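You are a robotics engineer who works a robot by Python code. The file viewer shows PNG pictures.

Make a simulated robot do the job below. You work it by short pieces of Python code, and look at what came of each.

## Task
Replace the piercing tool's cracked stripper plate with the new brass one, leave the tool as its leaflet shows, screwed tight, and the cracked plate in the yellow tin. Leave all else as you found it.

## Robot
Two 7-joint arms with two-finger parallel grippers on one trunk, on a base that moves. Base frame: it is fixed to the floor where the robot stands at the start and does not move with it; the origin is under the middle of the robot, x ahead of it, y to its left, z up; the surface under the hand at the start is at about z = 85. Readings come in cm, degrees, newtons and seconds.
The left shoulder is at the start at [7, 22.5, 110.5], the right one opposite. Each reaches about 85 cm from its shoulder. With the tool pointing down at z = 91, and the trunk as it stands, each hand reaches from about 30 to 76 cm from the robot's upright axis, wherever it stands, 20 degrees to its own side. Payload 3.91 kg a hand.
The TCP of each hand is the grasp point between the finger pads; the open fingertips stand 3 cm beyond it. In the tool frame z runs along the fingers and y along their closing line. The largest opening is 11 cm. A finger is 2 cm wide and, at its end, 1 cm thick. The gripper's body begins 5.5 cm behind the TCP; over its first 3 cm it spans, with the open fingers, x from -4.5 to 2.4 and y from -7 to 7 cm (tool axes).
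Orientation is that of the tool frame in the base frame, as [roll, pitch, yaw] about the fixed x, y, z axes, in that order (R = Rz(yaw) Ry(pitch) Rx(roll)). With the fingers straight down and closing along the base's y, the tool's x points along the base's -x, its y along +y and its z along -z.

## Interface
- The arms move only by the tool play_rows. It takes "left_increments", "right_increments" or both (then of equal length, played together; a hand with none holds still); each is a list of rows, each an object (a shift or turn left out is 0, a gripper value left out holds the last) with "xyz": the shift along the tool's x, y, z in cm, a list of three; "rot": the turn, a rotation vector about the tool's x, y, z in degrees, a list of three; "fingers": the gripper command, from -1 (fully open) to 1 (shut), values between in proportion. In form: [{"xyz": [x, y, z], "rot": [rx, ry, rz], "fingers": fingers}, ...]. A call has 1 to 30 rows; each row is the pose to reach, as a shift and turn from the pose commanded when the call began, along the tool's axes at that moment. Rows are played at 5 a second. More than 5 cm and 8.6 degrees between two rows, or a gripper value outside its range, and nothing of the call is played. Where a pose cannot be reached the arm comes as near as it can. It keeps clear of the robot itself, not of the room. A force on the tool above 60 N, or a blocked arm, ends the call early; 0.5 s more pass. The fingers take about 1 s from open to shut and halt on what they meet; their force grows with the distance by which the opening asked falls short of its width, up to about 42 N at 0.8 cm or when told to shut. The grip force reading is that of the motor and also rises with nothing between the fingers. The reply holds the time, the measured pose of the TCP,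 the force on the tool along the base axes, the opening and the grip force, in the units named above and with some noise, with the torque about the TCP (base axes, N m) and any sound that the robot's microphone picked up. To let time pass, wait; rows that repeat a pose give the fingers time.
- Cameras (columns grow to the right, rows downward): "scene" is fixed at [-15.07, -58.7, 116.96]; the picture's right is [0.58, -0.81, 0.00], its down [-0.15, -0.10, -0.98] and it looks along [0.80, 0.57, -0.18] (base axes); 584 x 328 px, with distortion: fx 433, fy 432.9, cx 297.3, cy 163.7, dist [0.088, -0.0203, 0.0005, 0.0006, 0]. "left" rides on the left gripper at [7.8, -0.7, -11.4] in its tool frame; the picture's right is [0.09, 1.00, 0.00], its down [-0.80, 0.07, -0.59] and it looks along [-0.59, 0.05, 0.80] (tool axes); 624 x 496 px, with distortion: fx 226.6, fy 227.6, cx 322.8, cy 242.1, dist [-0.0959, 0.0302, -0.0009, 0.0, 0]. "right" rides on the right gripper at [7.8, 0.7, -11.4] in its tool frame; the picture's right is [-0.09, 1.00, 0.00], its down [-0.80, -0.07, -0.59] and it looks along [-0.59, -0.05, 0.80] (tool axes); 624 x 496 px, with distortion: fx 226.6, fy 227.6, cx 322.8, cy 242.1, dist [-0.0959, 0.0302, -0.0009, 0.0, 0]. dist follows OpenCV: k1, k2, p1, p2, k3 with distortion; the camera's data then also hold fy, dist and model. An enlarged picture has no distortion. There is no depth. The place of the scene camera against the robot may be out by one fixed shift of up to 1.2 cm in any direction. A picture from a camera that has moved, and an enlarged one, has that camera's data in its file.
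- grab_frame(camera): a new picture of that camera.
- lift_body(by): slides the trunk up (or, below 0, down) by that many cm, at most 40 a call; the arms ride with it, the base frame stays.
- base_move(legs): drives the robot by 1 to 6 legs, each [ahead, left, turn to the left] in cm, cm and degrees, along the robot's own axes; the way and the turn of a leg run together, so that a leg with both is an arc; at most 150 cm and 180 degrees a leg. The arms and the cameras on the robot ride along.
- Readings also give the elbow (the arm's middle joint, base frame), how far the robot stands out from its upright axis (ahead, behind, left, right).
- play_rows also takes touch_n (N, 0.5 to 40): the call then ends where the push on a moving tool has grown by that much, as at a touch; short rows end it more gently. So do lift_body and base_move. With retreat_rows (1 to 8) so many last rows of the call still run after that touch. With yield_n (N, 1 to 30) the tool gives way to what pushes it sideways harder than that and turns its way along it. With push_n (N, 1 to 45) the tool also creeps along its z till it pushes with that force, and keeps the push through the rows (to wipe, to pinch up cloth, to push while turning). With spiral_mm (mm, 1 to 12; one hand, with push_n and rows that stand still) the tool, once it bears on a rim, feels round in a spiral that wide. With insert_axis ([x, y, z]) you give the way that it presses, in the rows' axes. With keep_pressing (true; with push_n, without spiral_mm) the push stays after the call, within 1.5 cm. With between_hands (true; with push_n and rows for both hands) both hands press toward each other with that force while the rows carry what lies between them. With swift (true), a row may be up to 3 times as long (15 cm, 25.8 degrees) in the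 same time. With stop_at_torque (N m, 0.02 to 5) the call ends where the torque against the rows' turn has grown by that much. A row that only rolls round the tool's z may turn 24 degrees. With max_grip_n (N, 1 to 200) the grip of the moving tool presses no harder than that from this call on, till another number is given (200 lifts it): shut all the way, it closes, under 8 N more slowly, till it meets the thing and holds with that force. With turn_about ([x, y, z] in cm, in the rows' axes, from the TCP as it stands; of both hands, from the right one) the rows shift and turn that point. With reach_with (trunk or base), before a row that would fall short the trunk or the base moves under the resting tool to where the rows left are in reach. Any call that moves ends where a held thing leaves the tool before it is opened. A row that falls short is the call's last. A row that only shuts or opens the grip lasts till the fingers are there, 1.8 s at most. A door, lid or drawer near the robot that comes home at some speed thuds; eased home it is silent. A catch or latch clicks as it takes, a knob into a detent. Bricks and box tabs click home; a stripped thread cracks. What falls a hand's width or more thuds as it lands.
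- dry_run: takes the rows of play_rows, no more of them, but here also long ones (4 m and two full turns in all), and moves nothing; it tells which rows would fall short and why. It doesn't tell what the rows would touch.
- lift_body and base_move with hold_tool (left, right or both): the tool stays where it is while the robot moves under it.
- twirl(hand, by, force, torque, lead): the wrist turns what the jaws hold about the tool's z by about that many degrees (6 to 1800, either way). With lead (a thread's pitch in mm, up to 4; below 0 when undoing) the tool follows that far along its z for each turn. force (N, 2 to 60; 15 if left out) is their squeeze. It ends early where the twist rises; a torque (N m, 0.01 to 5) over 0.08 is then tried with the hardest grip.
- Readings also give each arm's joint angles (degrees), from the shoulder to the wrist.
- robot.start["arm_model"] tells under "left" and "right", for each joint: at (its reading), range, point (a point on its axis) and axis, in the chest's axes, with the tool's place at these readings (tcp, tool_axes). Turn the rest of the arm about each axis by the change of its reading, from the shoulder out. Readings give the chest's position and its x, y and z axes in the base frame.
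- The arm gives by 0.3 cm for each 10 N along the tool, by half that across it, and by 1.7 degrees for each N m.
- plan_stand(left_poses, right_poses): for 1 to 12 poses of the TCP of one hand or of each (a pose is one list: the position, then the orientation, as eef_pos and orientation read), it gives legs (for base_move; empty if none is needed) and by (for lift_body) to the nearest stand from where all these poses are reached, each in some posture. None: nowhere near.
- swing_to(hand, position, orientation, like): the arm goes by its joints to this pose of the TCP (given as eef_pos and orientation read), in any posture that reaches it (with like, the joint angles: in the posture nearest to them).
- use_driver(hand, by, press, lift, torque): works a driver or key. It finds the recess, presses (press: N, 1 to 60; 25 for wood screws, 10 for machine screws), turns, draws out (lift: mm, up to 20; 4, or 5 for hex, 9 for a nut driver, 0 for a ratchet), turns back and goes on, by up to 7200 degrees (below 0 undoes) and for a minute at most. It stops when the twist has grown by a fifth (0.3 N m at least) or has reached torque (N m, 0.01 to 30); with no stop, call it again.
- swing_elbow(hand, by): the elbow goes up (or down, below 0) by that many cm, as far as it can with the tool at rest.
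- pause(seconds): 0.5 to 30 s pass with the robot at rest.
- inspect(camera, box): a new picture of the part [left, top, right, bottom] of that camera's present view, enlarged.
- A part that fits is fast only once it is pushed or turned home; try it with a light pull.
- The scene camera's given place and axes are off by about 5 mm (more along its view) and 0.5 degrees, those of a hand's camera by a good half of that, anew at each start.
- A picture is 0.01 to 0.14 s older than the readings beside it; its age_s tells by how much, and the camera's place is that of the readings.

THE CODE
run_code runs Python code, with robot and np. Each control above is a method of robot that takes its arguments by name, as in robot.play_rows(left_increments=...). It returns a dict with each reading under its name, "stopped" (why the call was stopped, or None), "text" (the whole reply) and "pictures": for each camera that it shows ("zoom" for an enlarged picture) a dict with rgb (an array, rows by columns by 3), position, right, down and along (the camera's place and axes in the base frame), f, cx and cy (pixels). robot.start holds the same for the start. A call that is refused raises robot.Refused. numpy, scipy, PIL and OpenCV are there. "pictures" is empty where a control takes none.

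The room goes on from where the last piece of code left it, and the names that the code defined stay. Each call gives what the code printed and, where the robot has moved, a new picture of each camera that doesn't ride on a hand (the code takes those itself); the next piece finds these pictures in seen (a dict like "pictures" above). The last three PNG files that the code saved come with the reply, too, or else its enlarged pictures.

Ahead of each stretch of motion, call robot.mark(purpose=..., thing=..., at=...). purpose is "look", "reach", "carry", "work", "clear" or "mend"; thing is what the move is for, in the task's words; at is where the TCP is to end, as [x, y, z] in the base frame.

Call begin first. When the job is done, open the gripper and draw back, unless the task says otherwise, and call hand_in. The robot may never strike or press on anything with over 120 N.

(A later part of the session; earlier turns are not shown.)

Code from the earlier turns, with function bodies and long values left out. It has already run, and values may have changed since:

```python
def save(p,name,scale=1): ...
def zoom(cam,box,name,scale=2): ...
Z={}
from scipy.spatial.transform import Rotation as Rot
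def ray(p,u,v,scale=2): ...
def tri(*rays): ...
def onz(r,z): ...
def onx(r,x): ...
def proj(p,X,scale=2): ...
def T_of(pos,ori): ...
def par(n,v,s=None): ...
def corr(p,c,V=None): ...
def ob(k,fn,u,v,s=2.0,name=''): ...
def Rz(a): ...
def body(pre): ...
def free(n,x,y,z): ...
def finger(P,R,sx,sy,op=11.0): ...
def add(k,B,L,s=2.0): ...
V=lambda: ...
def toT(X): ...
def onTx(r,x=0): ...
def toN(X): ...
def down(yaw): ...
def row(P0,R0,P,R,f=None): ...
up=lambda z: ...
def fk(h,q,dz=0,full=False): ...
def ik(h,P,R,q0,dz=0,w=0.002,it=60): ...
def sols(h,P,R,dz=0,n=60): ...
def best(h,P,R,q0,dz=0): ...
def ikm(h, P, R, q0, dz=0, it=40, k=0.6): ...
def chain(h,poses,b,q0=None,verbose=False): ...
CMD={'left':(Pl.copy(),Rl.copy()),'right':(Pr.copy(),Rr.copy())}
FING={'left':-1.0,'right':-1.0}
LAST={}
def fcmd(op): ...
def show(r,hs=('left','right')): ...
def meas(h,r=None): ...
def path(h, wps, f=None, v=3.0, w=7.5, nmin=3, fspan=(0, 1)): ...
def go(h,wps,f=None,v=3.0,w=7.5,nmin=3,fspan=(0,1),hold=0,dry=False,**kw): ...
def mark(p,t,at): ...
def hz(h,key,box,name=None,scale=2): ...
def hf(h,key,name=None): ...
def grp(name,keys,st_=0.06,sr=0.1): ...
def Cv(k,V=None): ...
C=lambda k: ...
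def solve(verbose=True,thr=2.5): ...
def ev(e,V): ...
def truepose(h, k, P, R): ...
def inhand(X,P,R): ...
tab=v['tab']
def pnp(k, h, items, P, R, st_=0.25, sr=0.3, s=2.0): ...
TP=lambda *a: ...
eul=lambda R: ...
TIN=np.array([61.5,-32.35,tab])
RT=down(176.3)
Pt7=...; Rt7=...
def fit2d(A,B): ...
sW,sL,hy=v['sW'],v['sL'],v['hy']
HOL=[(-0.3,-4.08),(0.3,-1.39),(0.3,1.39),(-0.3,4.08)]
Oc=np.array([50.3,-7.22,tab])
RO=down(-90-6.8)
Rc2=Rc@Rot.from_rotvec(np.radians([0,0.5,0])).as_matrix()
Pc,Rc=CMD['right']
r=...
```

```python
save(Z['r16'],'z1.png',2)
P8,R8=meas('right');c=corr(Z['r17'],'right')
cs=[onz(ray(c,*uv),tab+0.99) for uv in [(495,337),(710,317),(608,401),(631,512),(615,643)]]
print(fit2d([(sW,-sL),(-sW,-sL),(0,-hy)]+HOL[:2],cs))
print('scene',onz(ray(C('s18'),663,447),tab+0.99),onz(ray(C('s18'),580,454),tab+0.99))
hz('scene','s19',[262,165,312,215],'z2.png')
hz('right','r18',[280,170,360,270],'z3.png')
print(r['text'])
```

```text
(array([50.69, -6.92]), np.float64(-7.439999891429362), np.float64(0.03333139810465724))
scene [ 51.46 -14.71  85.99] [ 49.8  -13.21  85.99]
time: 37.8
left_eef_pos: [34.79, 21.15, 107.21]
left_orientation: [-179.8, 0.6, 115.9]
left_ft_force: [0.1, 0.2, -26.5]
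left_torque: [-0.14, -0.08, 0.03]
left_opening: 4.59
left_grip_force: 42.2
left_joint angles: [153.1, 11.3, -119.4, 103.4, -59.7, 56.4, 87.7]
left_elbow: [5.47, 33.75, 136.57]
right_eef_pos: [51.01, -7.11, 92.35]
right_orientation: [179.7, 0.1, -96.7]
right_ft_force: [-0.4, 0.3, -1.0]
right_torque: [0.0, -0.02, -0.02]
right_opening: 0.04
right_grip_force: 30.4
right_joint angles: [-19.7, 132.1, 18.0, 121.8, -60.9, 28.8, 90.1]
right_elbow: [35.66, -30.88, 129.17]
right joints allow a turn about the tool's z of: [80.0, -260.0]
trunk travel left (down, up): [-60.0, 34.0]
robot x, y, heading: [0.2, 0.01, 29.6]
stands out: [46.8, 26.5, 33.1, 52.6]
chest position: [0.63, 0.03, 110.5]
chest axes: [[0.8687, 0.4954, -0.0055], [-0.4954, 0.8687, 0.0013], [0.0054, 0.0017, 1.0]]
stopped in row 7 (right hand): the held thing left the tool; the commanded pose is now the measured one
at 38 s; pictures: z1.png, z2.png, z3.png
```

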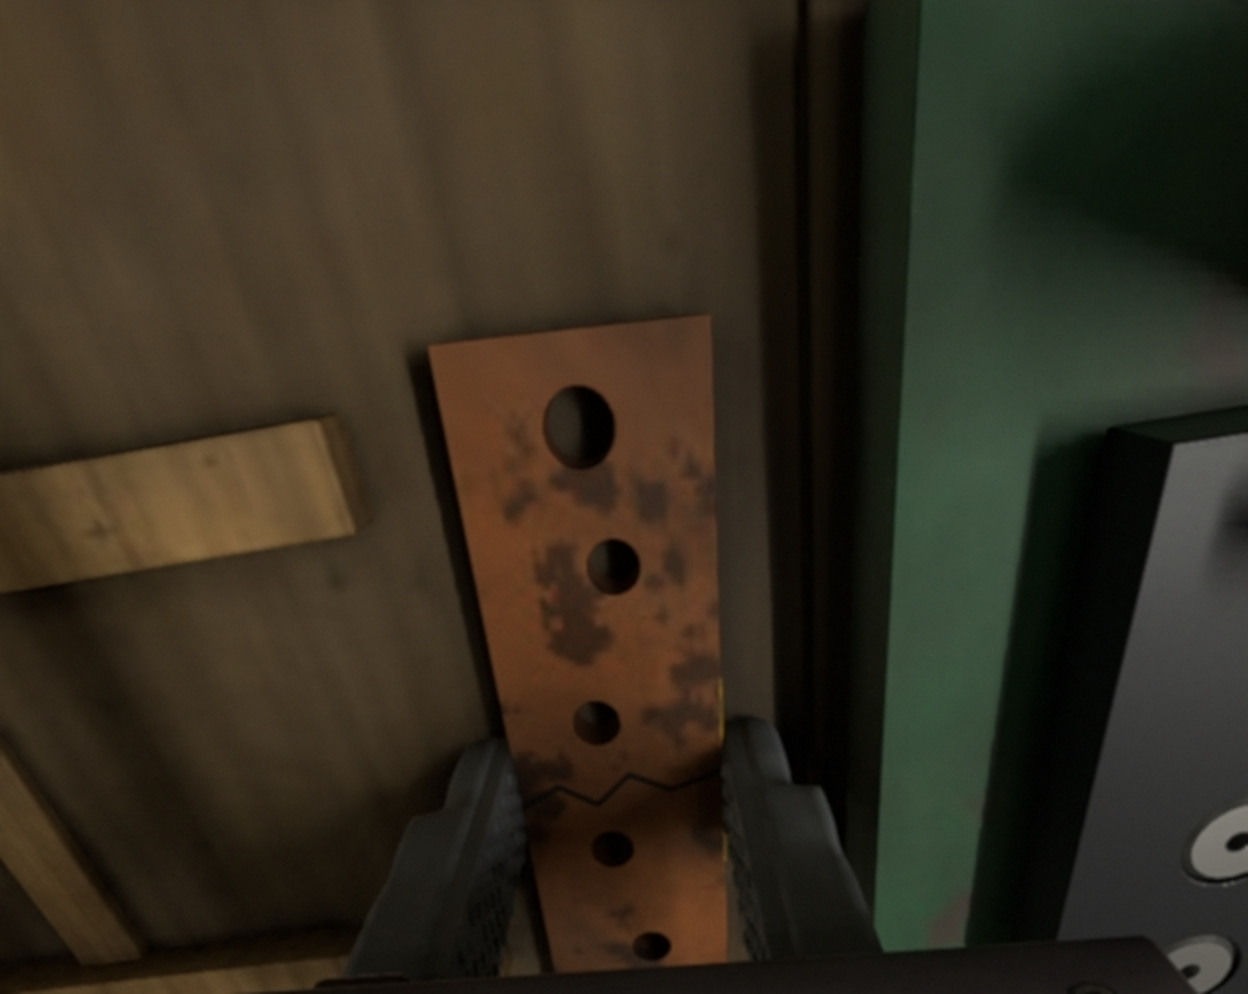

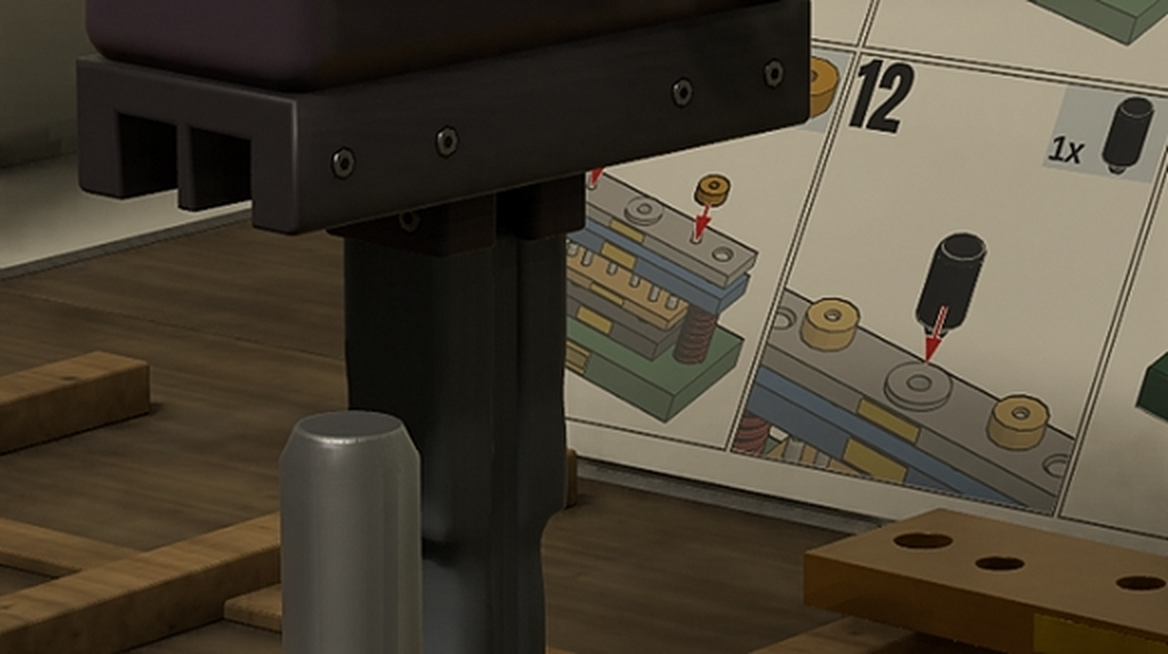

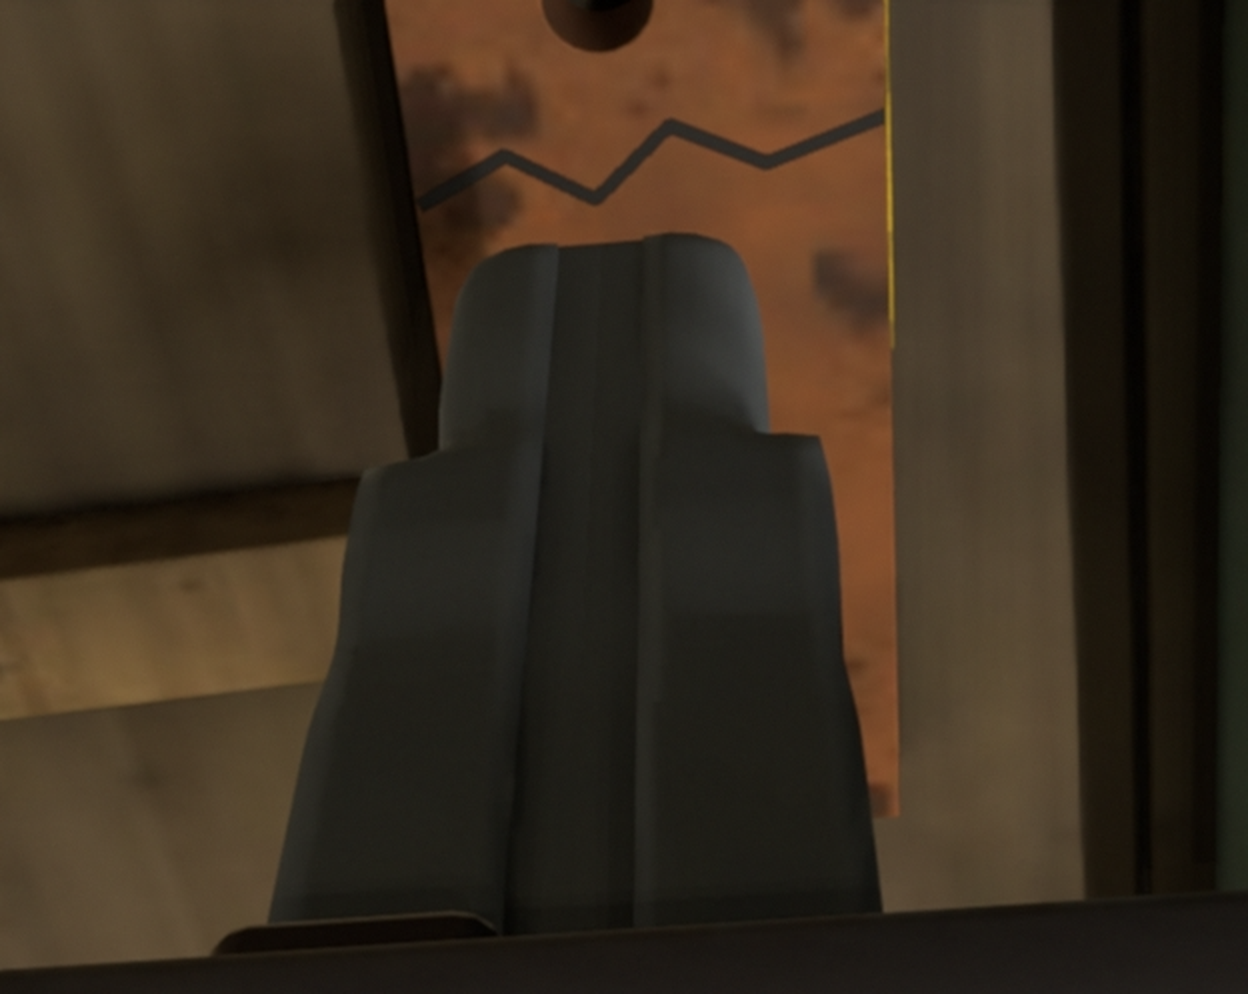

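```python
for uv in [(73,543),(236,852),(5,555)]: print('crossbar',onz(ray(c,*uv),tab+0.5))
for uv in [(421,389),(441,479),(0,461),(0,553),(527,833),(83,887)]: print('rail',onz(ray(c,*uv),tab+1.07))
Oc=np.array([50.69,-6.92,tab]);RO=down(-90-7.3)
CMD['right']=(P8,R8);FING['right']=fcmd(5.7)
mark('mend','cracked stripper plate',Oc+up(3.0))
r=go('right',[(Oc+up(5.3),RO),(Oc+up(2.5),RO)],f=fcmd(5.7),v=0.45,touch_n=4)
hz('right','r19',[190,0,450,270],'z1.png');
```

```text
crossbar [ 61.81 -12.74  85.5 ]
crossbar [62.43 -4.67 85.5 ]
crossbar [ 63.4  -12.82  85.5 ]
rail [ 53.31 -13.85  86.07]
rail [ 53.47 -12.34  86.07]
rail [ 61.87 -14.43  86.07]
rail [ 63.03 -12.93  86.07]
rail [54.18 -3.93 86.07]
rail [66.74 -4.78 86.07]
t 41.0 stopped: stopped in row 13 (right hand): the force on the tool changed by as much as was asked; the commanded pose now lies on the row's line, as far along as the tool got
  right [50.66, -6.77, 87.89] [-180.0, 0.0, -97.2] F [-0.6, 0.6, 2.3] T [-0.04, -0.01, -0.06] open 5.73 0.0 q [-26.6, 131.6, 17.8, 122.5, -56.6, 22.1, 92.6]
  base [0.2, 0.01, 29.6] chest [0.62, 0.04, 110.5] ["right joints allow a turn about the tool's z of: [80.0, -270.0]", "stopped in row 13 (right hand): the force on the tool changed by as much as was asked; the commanded pose now lies on the row's line, as far along as the tool got"]
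at 41 s; pictures: scene, z1.png
```

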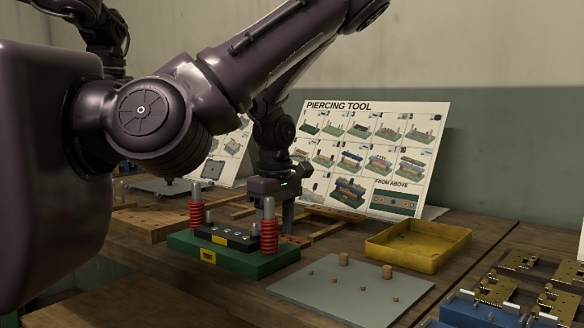

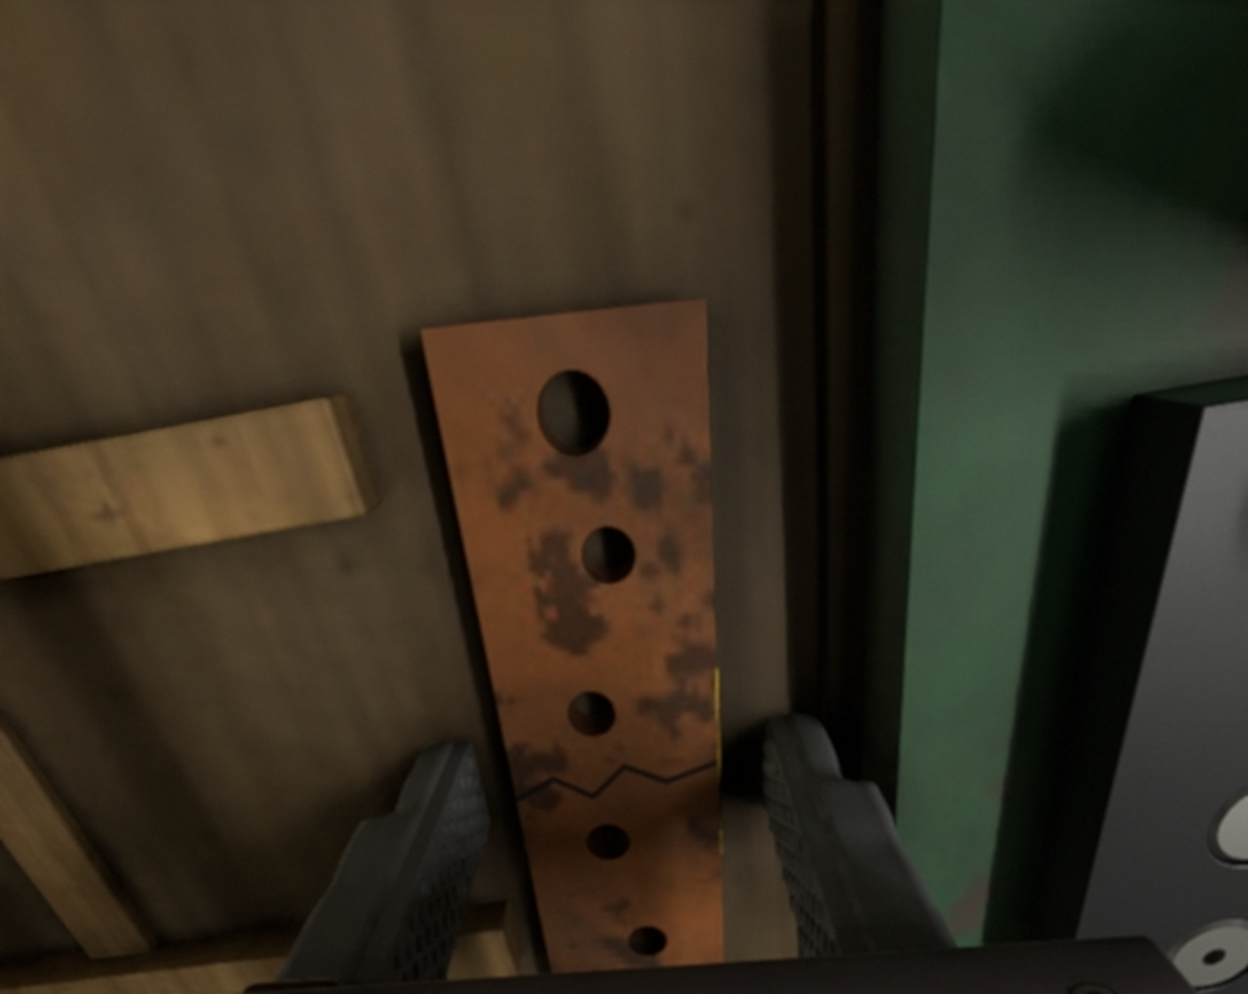

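```python
Pc,Rc=CMD['right'];Pn=Pc+[0.03,-0.2,0]
r=robot.play_rows(right_increments=[row(Pc,Rc,Pn,Rc,fcmd(5.0)),row(Pc,Rc,Pn,Rc,1.0)],max_grip_n=200);show(r,('right',));FING['right']=1.0;CMD['right']=(Pn,Rc)
hz('right','r20',[190,0,450,270],'z1.png')
mark('mend','cracked stripper plate',[56.8,-8.5,tab+4.1])
r=go('right',[(Pn+up(1.8),Rc)],v=0.35,f=1.0)
hz('right','r21',[190,0,450,270],'z2.png');hz('scene','s20',[240,180,360,270],'z3.png');
```

```text
t 42.0 stopped: None
  right [50.68, -6.87, 87.89] [179.9, 0.0, -97.2] F [-0.3, 1.2, 0.4] T [-0.18, -0.02, 0.04] open 3.94 42.2 q [-26.2, 131.2, 17.3, 122.5, -56.8, 22.2, 92.0]
  base [0.2, 0.02, 29.6] chest [0.62, 0.06, 110.5] ["right joints allow a turn about the tool's z of: [80.0, -270.0]"]
t 43.8 stopped: None
  right [50.66, -6.99, 89.73] [179.8, 0.0, -97.2] F [0.1, -0.1, -3.9] T [-0.04, -0.04, 0.0] open 3.94 41.9 q [-23.4, 131.4, 17.7, 122.6, -58.6, 24.7, 91.8]
  base [0.2, 0.01, 29.6] chest [0.69, 0.02, 110.5] ["right joints allow a turn about the tool's z of: [80.0, -270.0]"]
at 44 s; pictures: scene, z1.png, z2.png, z3.png
```

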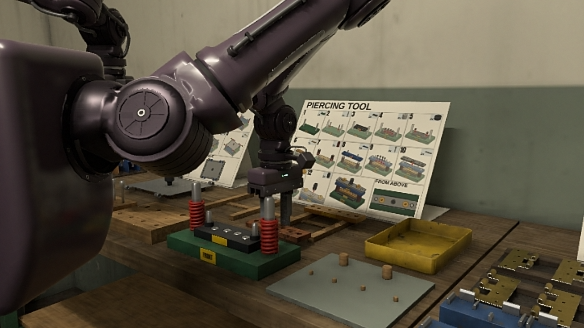

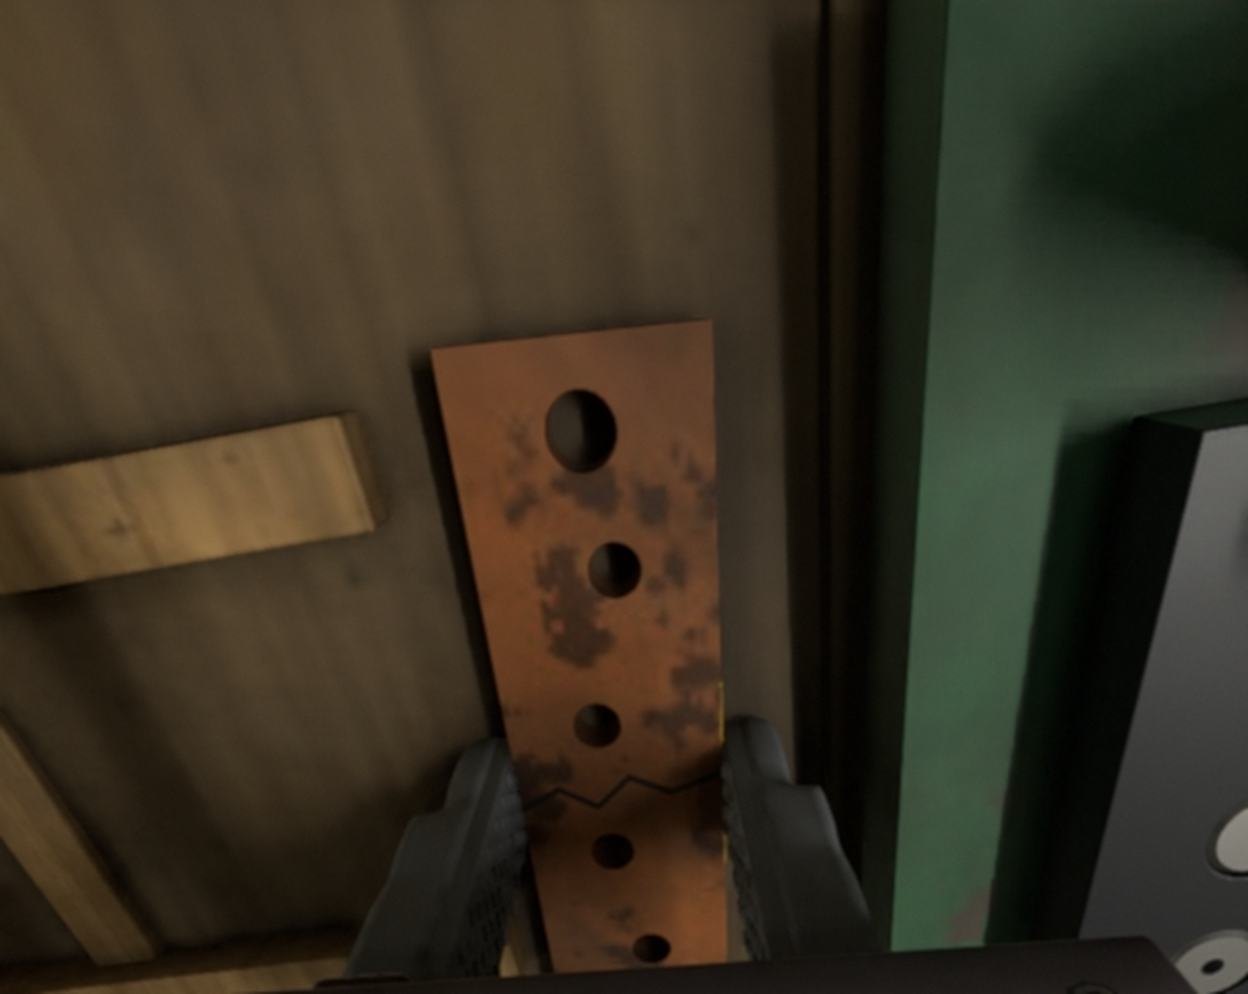

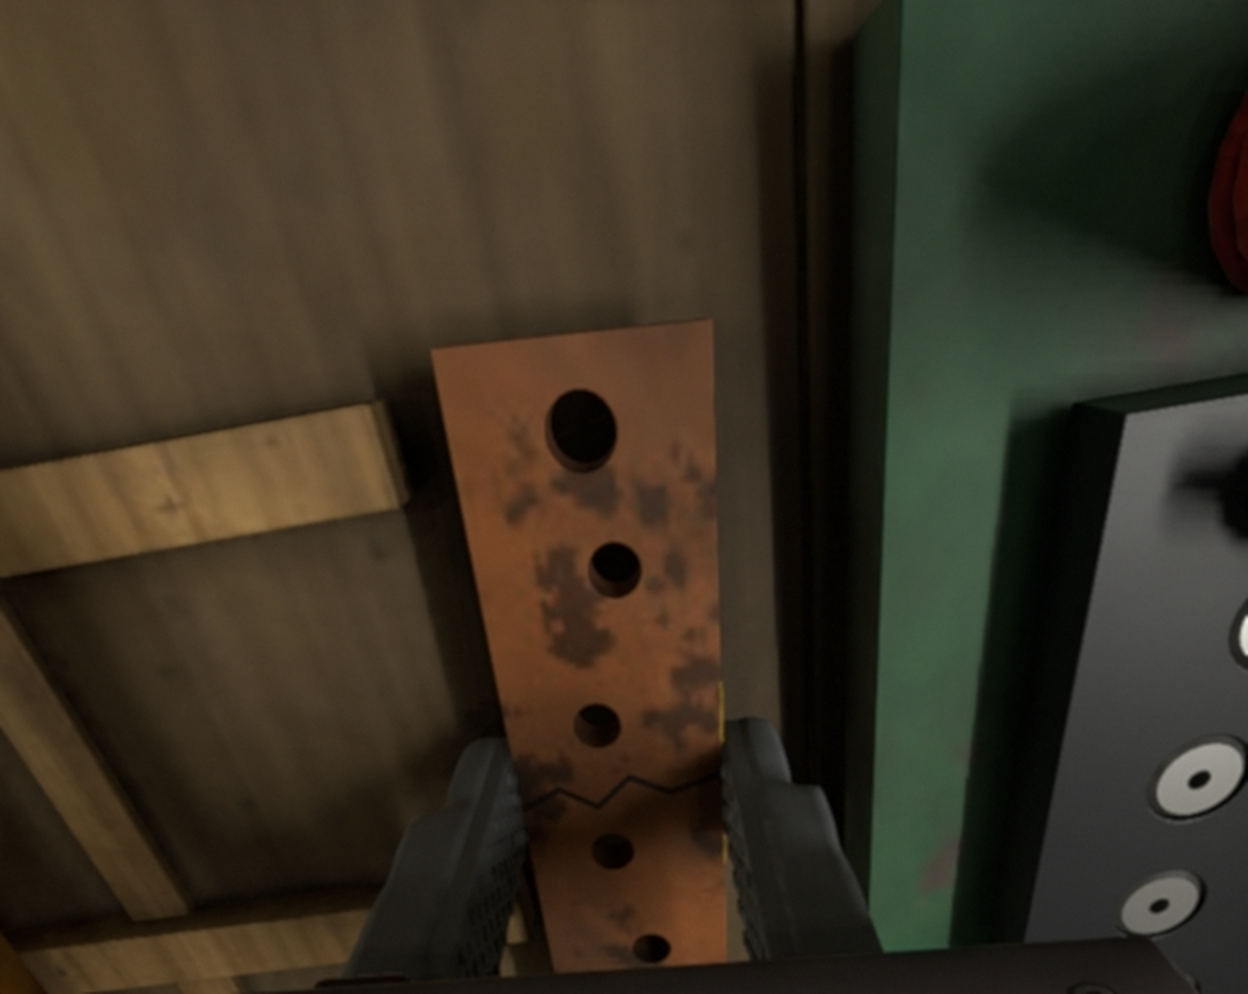

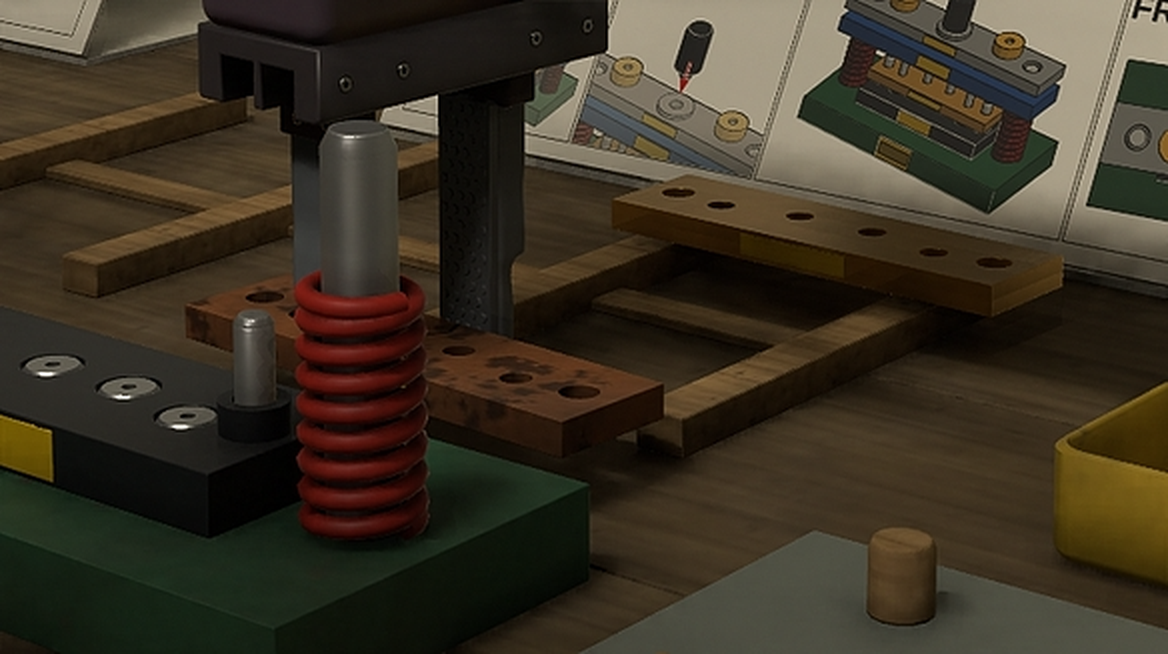

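```python
Pc,Rc=CMD['right'];RK=down(-90-4.5)
PK=np.array([56.7,-8.4,Pc[2]])
r=go('right',[(PK+[-0.6,0.15,0],RK),(PK+up(-0.62),RK)],v=0.7,f=1.0)
hz('right','r22',[190,0,450,270],'z2.png');hz('scene','s21',[240,180,360,270],'z3.png');
```

```text
t 46.5 stopped: None
  right [56.64, -8.44, 89.15] [179.9, 0.1, -95.0] F [0.1, -1.2, -2.6] T [-0.11, 0.09, -0.03] open 3.94 42.2 q [-28.7, 133.7, 15.5, 110.4, -56.3, 27.5, 81.1]
  base [0.2, 0.01, 29.6] chest [0.67, 0.03, 110.51] ["right joints allow a turn about the tool's z of: [100.0, -260.0]"]
at 47 s; pictures: scene, z2.png, z3.png
```

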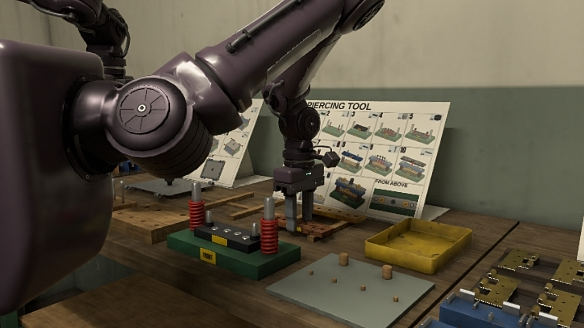

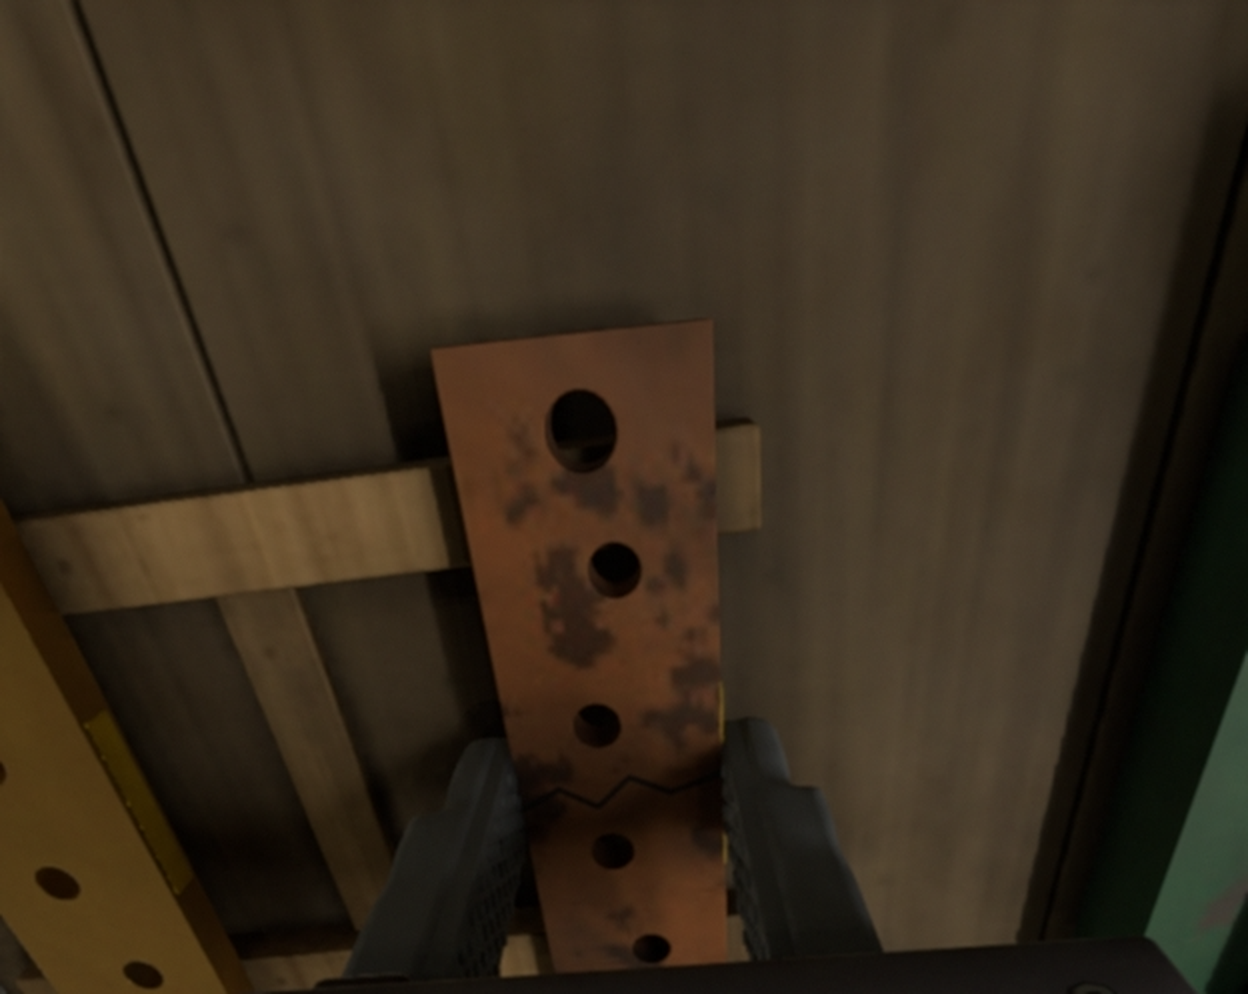

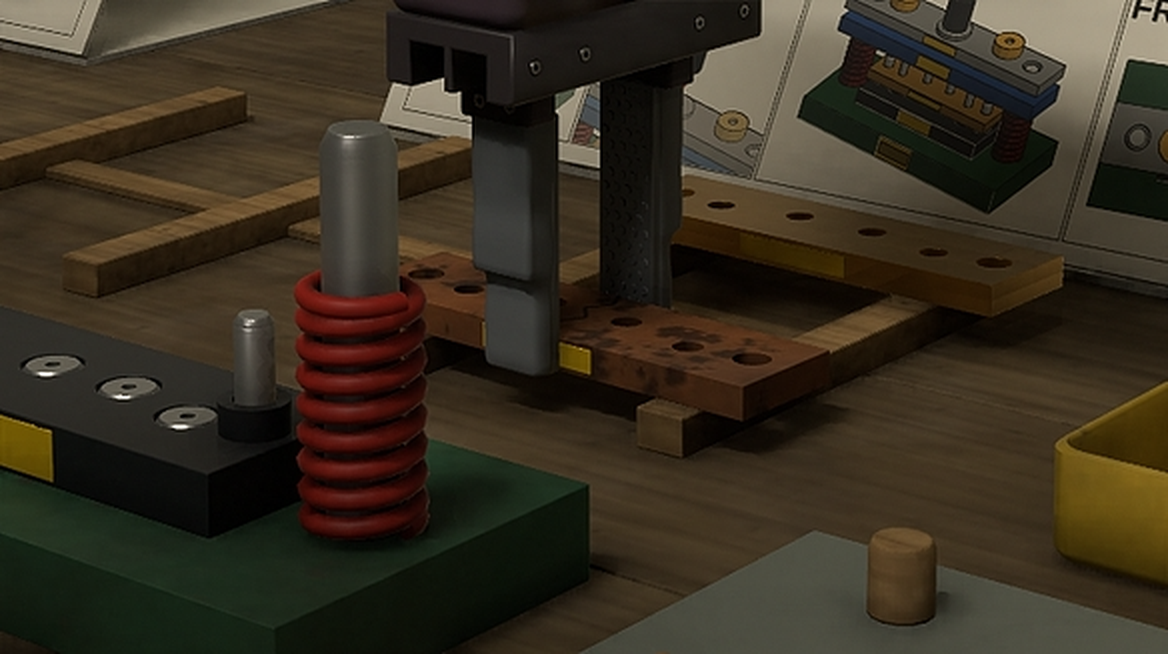

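```python
Pc,Rc=CMD['right'];o=fcmd(4.9)
rows=[row(Pc,Rc,Pc+up(-0.08),Rc,o),row(Pc,Rc,Pc+up(-0.3),Rc,o),row(Pc,Rc,Pc+up(-0.75),Rc,o)]
r=robot.play_rows(right_increments=[{'fingers':o}]);show(r,('right',))
r=robot.play_rows(right_increments=rows[1:]+[row(Pc,Rc,Pc+up(-0.75),Rc,1.0)]*2);show(r,('right',))
CMD['right']=(Pc+up(-0.75),Rc)
hz('right','r23',[190,0,450,270],'z1.png')
Pc,Rc=CMD['right']
wps=[(Pc+up(3.0)+[0,-0.3,0],Rc),(np.array([56.6,-13,tab+8.2]),down(-103)),(np.array([58.5,-24,tab+8.2]),down(-146))]
print(LAST['right_opening'],LAST['right_grip_force'])
```

```text
t 47.5 stopped: None
  right [56.71, -8.48, 89.08] [179.8, 0.1, -94.4] F [0.3, 0.7, 0.5] T [-0.03, 0.0, 0.0] open 4.83 0.1 q [-29.0, 133.8, 15.5, 110.3, -56.1, 27.5, 80.6]
  base [0.21, 0.01, 29.6] chest [0.66, 0.03, 110.5] ["right joints allow a turn about the tool's z of: [100.0, -260.0]"]
t 49.3 stopped: None
  right [56.58, -8.48, 88.31] [179.9, 0.3, -94.5] F [-0.3, -0.2, -0.4] T [-0.12, -0.03, 0.0] open 3.95 42.0 q [-29.9, 133.4, 15.4, 110.4, -55.4, 26.5, 80.7]
  base [0.2, 0.01, 29.6] chest [0.68, 0.04, 110.5] ["right joints allow a turn about the tool's z of: [100.0, -260.0]"]
3.95 42.0
at 49 s; pictures: scene, z1.png
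```

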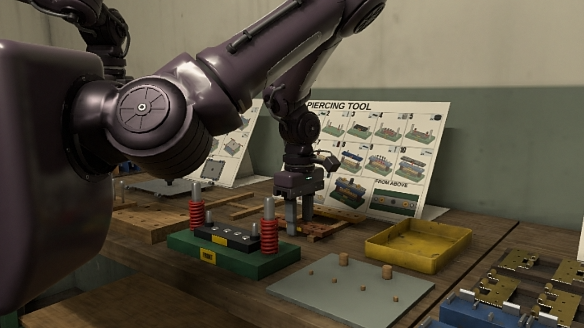

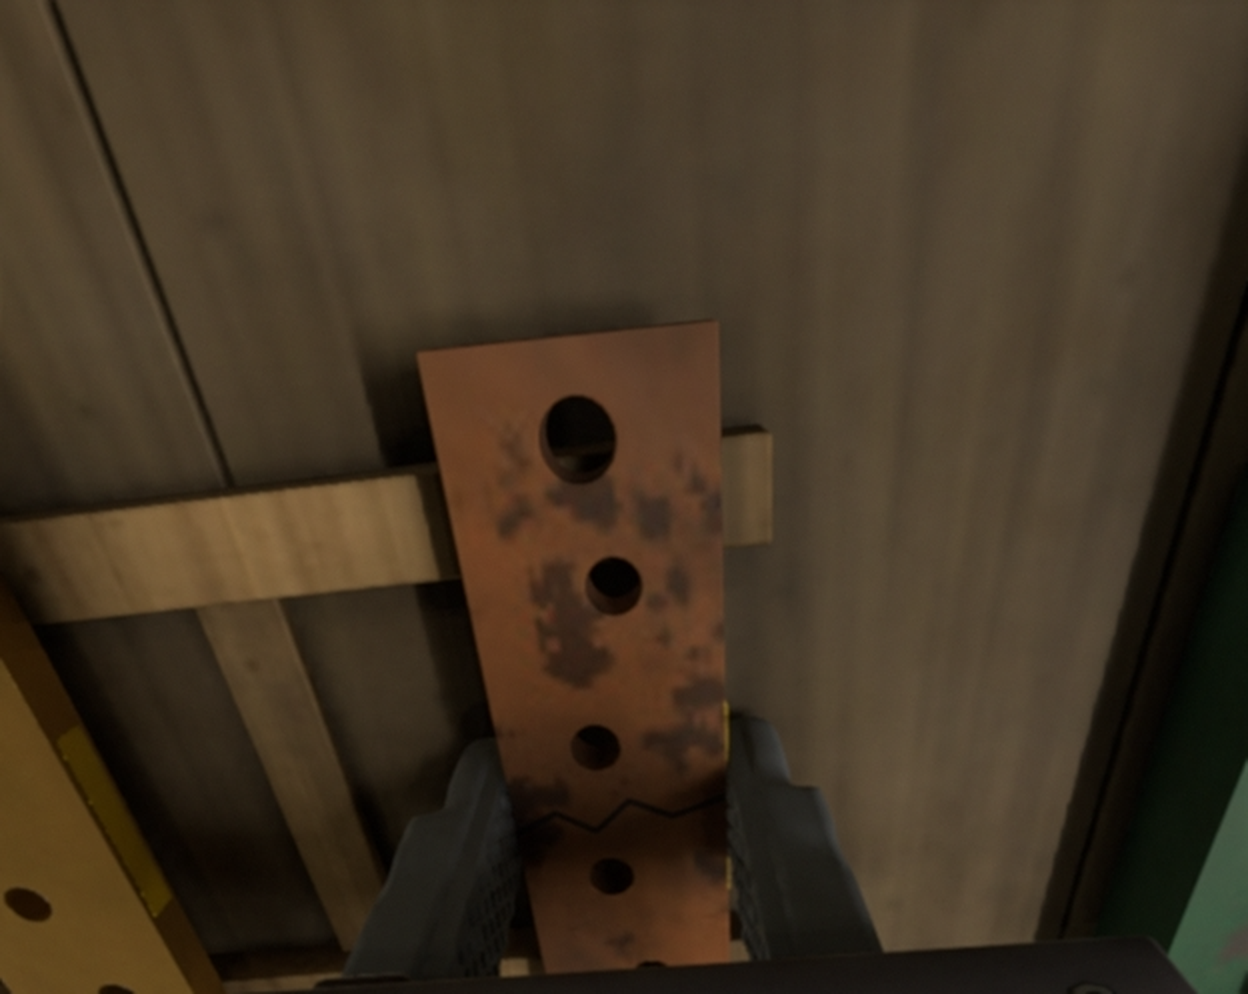

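```python
mark('carry','cracked stripper plate',TIN+up(3.2))
wps=[(Pc+up(2.2)+[0,-0.5,0],Rc),(np.array([57.2,-14,tab+6.9]),down(-112)),(np.array([60.3,-27.5,tab+6.9]),down(-172)),(TIN+up(6.6),RT),(TIN+up(4.3),RT)]
print(len(path('right',wps,v=1.35,w=5.5)))
r=go('right',wps,v=1.35,w=5.5,f=1.0)
hf('right','r24','z1.png');hz('scene','s22',[330,170,500,290],'z2.png');
```

```text
27
t 55.0 stopped: None
  right [61.49, -32.56, 89.35] [-179.8, 0.1, 176.1] F [-0.1, 0.5, -4.0] T [-0.01, -0.01, -0.03] open 3.95 42.0 q [-3.4, 117.3, -17.2, 90.4, -68.4, 26.7, 125.9]
  base [0.2, 0.01, 29.6] chest [0.75, 0.0, 110.61] ["right joints allow a turn about the tool's z of: [50.0, -320.0]"]
at 55 s; pictures: scene, z1.png, z2.png
```

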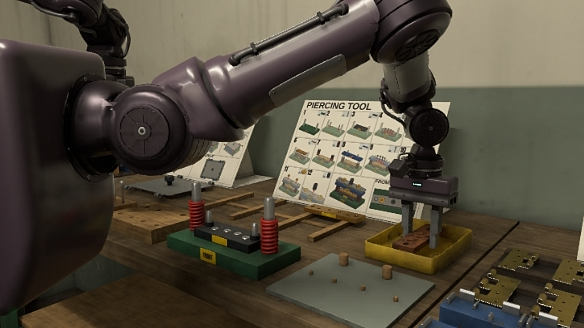

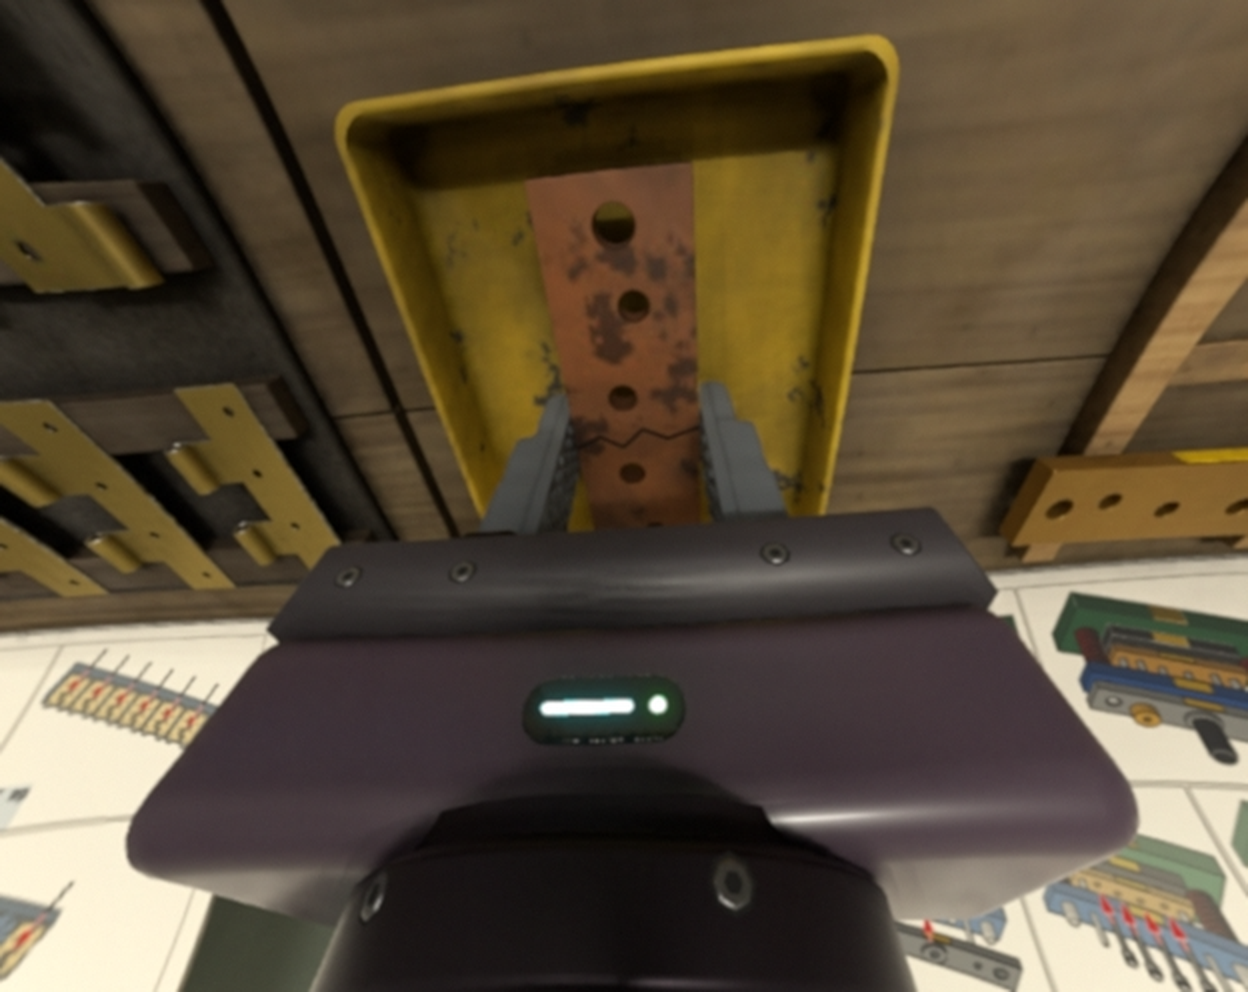

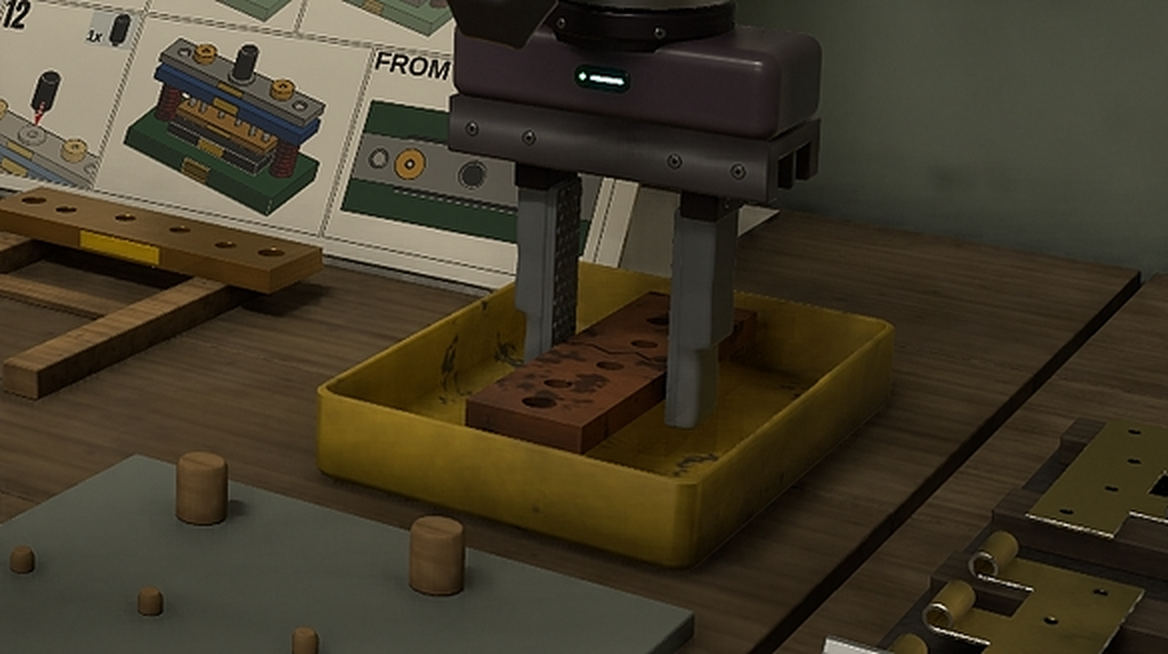

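```python
Pc,Rc=CMD['right']
r=go('right',[(Pc+up(-1.6),Rc)],v=0.3,touch_n=3)
mark('clear','cracked stripper plate',TIN+up(7.5))
r=robot.play_rows(right_increments=[{'fingers':fcmd(6.0)}]);show(r,('right',));FING['right']=fcmd(6.0)
v=V();Nc=np.array([v['Nx'],v['Ny'],tab]);RN=down(-90+v['Nyaw'])
Pc,Rc=CMD['right']
wps=[(Pc+up(4.2)+[0.2,0.5,0],Rc),(np.array([64.5,-21,tab+8.6]),down(-140)),(Nc+up(8.0)+[-0.3,-1,0],down(-99)),(Nc+up(6.3),RN)]
d=go('right',wps,v=2.5,dry=True)
if 'every row' in d['text']:
    mark('reach','new brass stripper plate',Nc+up(3.45))
    r=go('right',wps,v=2.5)
    hz('right','r25',[190,0,450,270],'z1.png');hz('scene','s23',[290,170,500,290],'z2.png')
```

```text
t 56.8 stopped: stopped in row 6 (right hand): the force on the tool changed by as much as was asked; the commanded pose now lies on the row's line, as far along as the tool got
  right [61.45, -32.33, 88.47] [-179.9, 0.1, 176.2] F [1.0, 0.2, -2.5] T [0.05, 0.01, 0.06] open 3.95 42.2 q [-4.7, 117.1, -17.2, 90.5, -66.9, 26.6, 126.5]
  base [0.2, 0.01, 29.6] chest [0.76, -0.01, 110.44] ["right joints allow a turn about the tool's z of: [50.0, -330.0]", "stopped in row 6 (right hand): the force on the tool changed by as much as was asked; the commanded pose now lies on the row's line, as far along as the tool got"]
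t 57.6 stopped: None
  right [61.42, -32.44, 88.44] [-179.9, 0.0, 176.2] F [0.2, -0.1, -0.4] T [0.01, -0.03, -0.01] open 5.97 0.1 q [-4.8, 117.1, -17.2, 90.3, -67.0, 26.7, 126.3]
  base [0.2, 0.01, 29.6] chest [0.72, 0.01, 110.45] ["right joints allow a turn about the tool's z of: [50.0, -330.0]"]
19 every row is in reach
t 61.8 stopped: None
  right [68.47, -10.11, 91.32] [179.5, 0.3, -95.3] F [0.3, -0.3, 0.6] T [0.02, 0.01, -0.01] open 5.97 0.0 q [-44.7, 139.6, 21.9, 78.7, -61.7, 39.0, 63.0]
  base [0.2, 0.01, 29.6] chest [0.76, 0.15, 110.4] ["right joints allow a turn about the tool's z of: [120.0, -240.0]"]
at 62 s; pictures: scene, z1.png, z2.png
```

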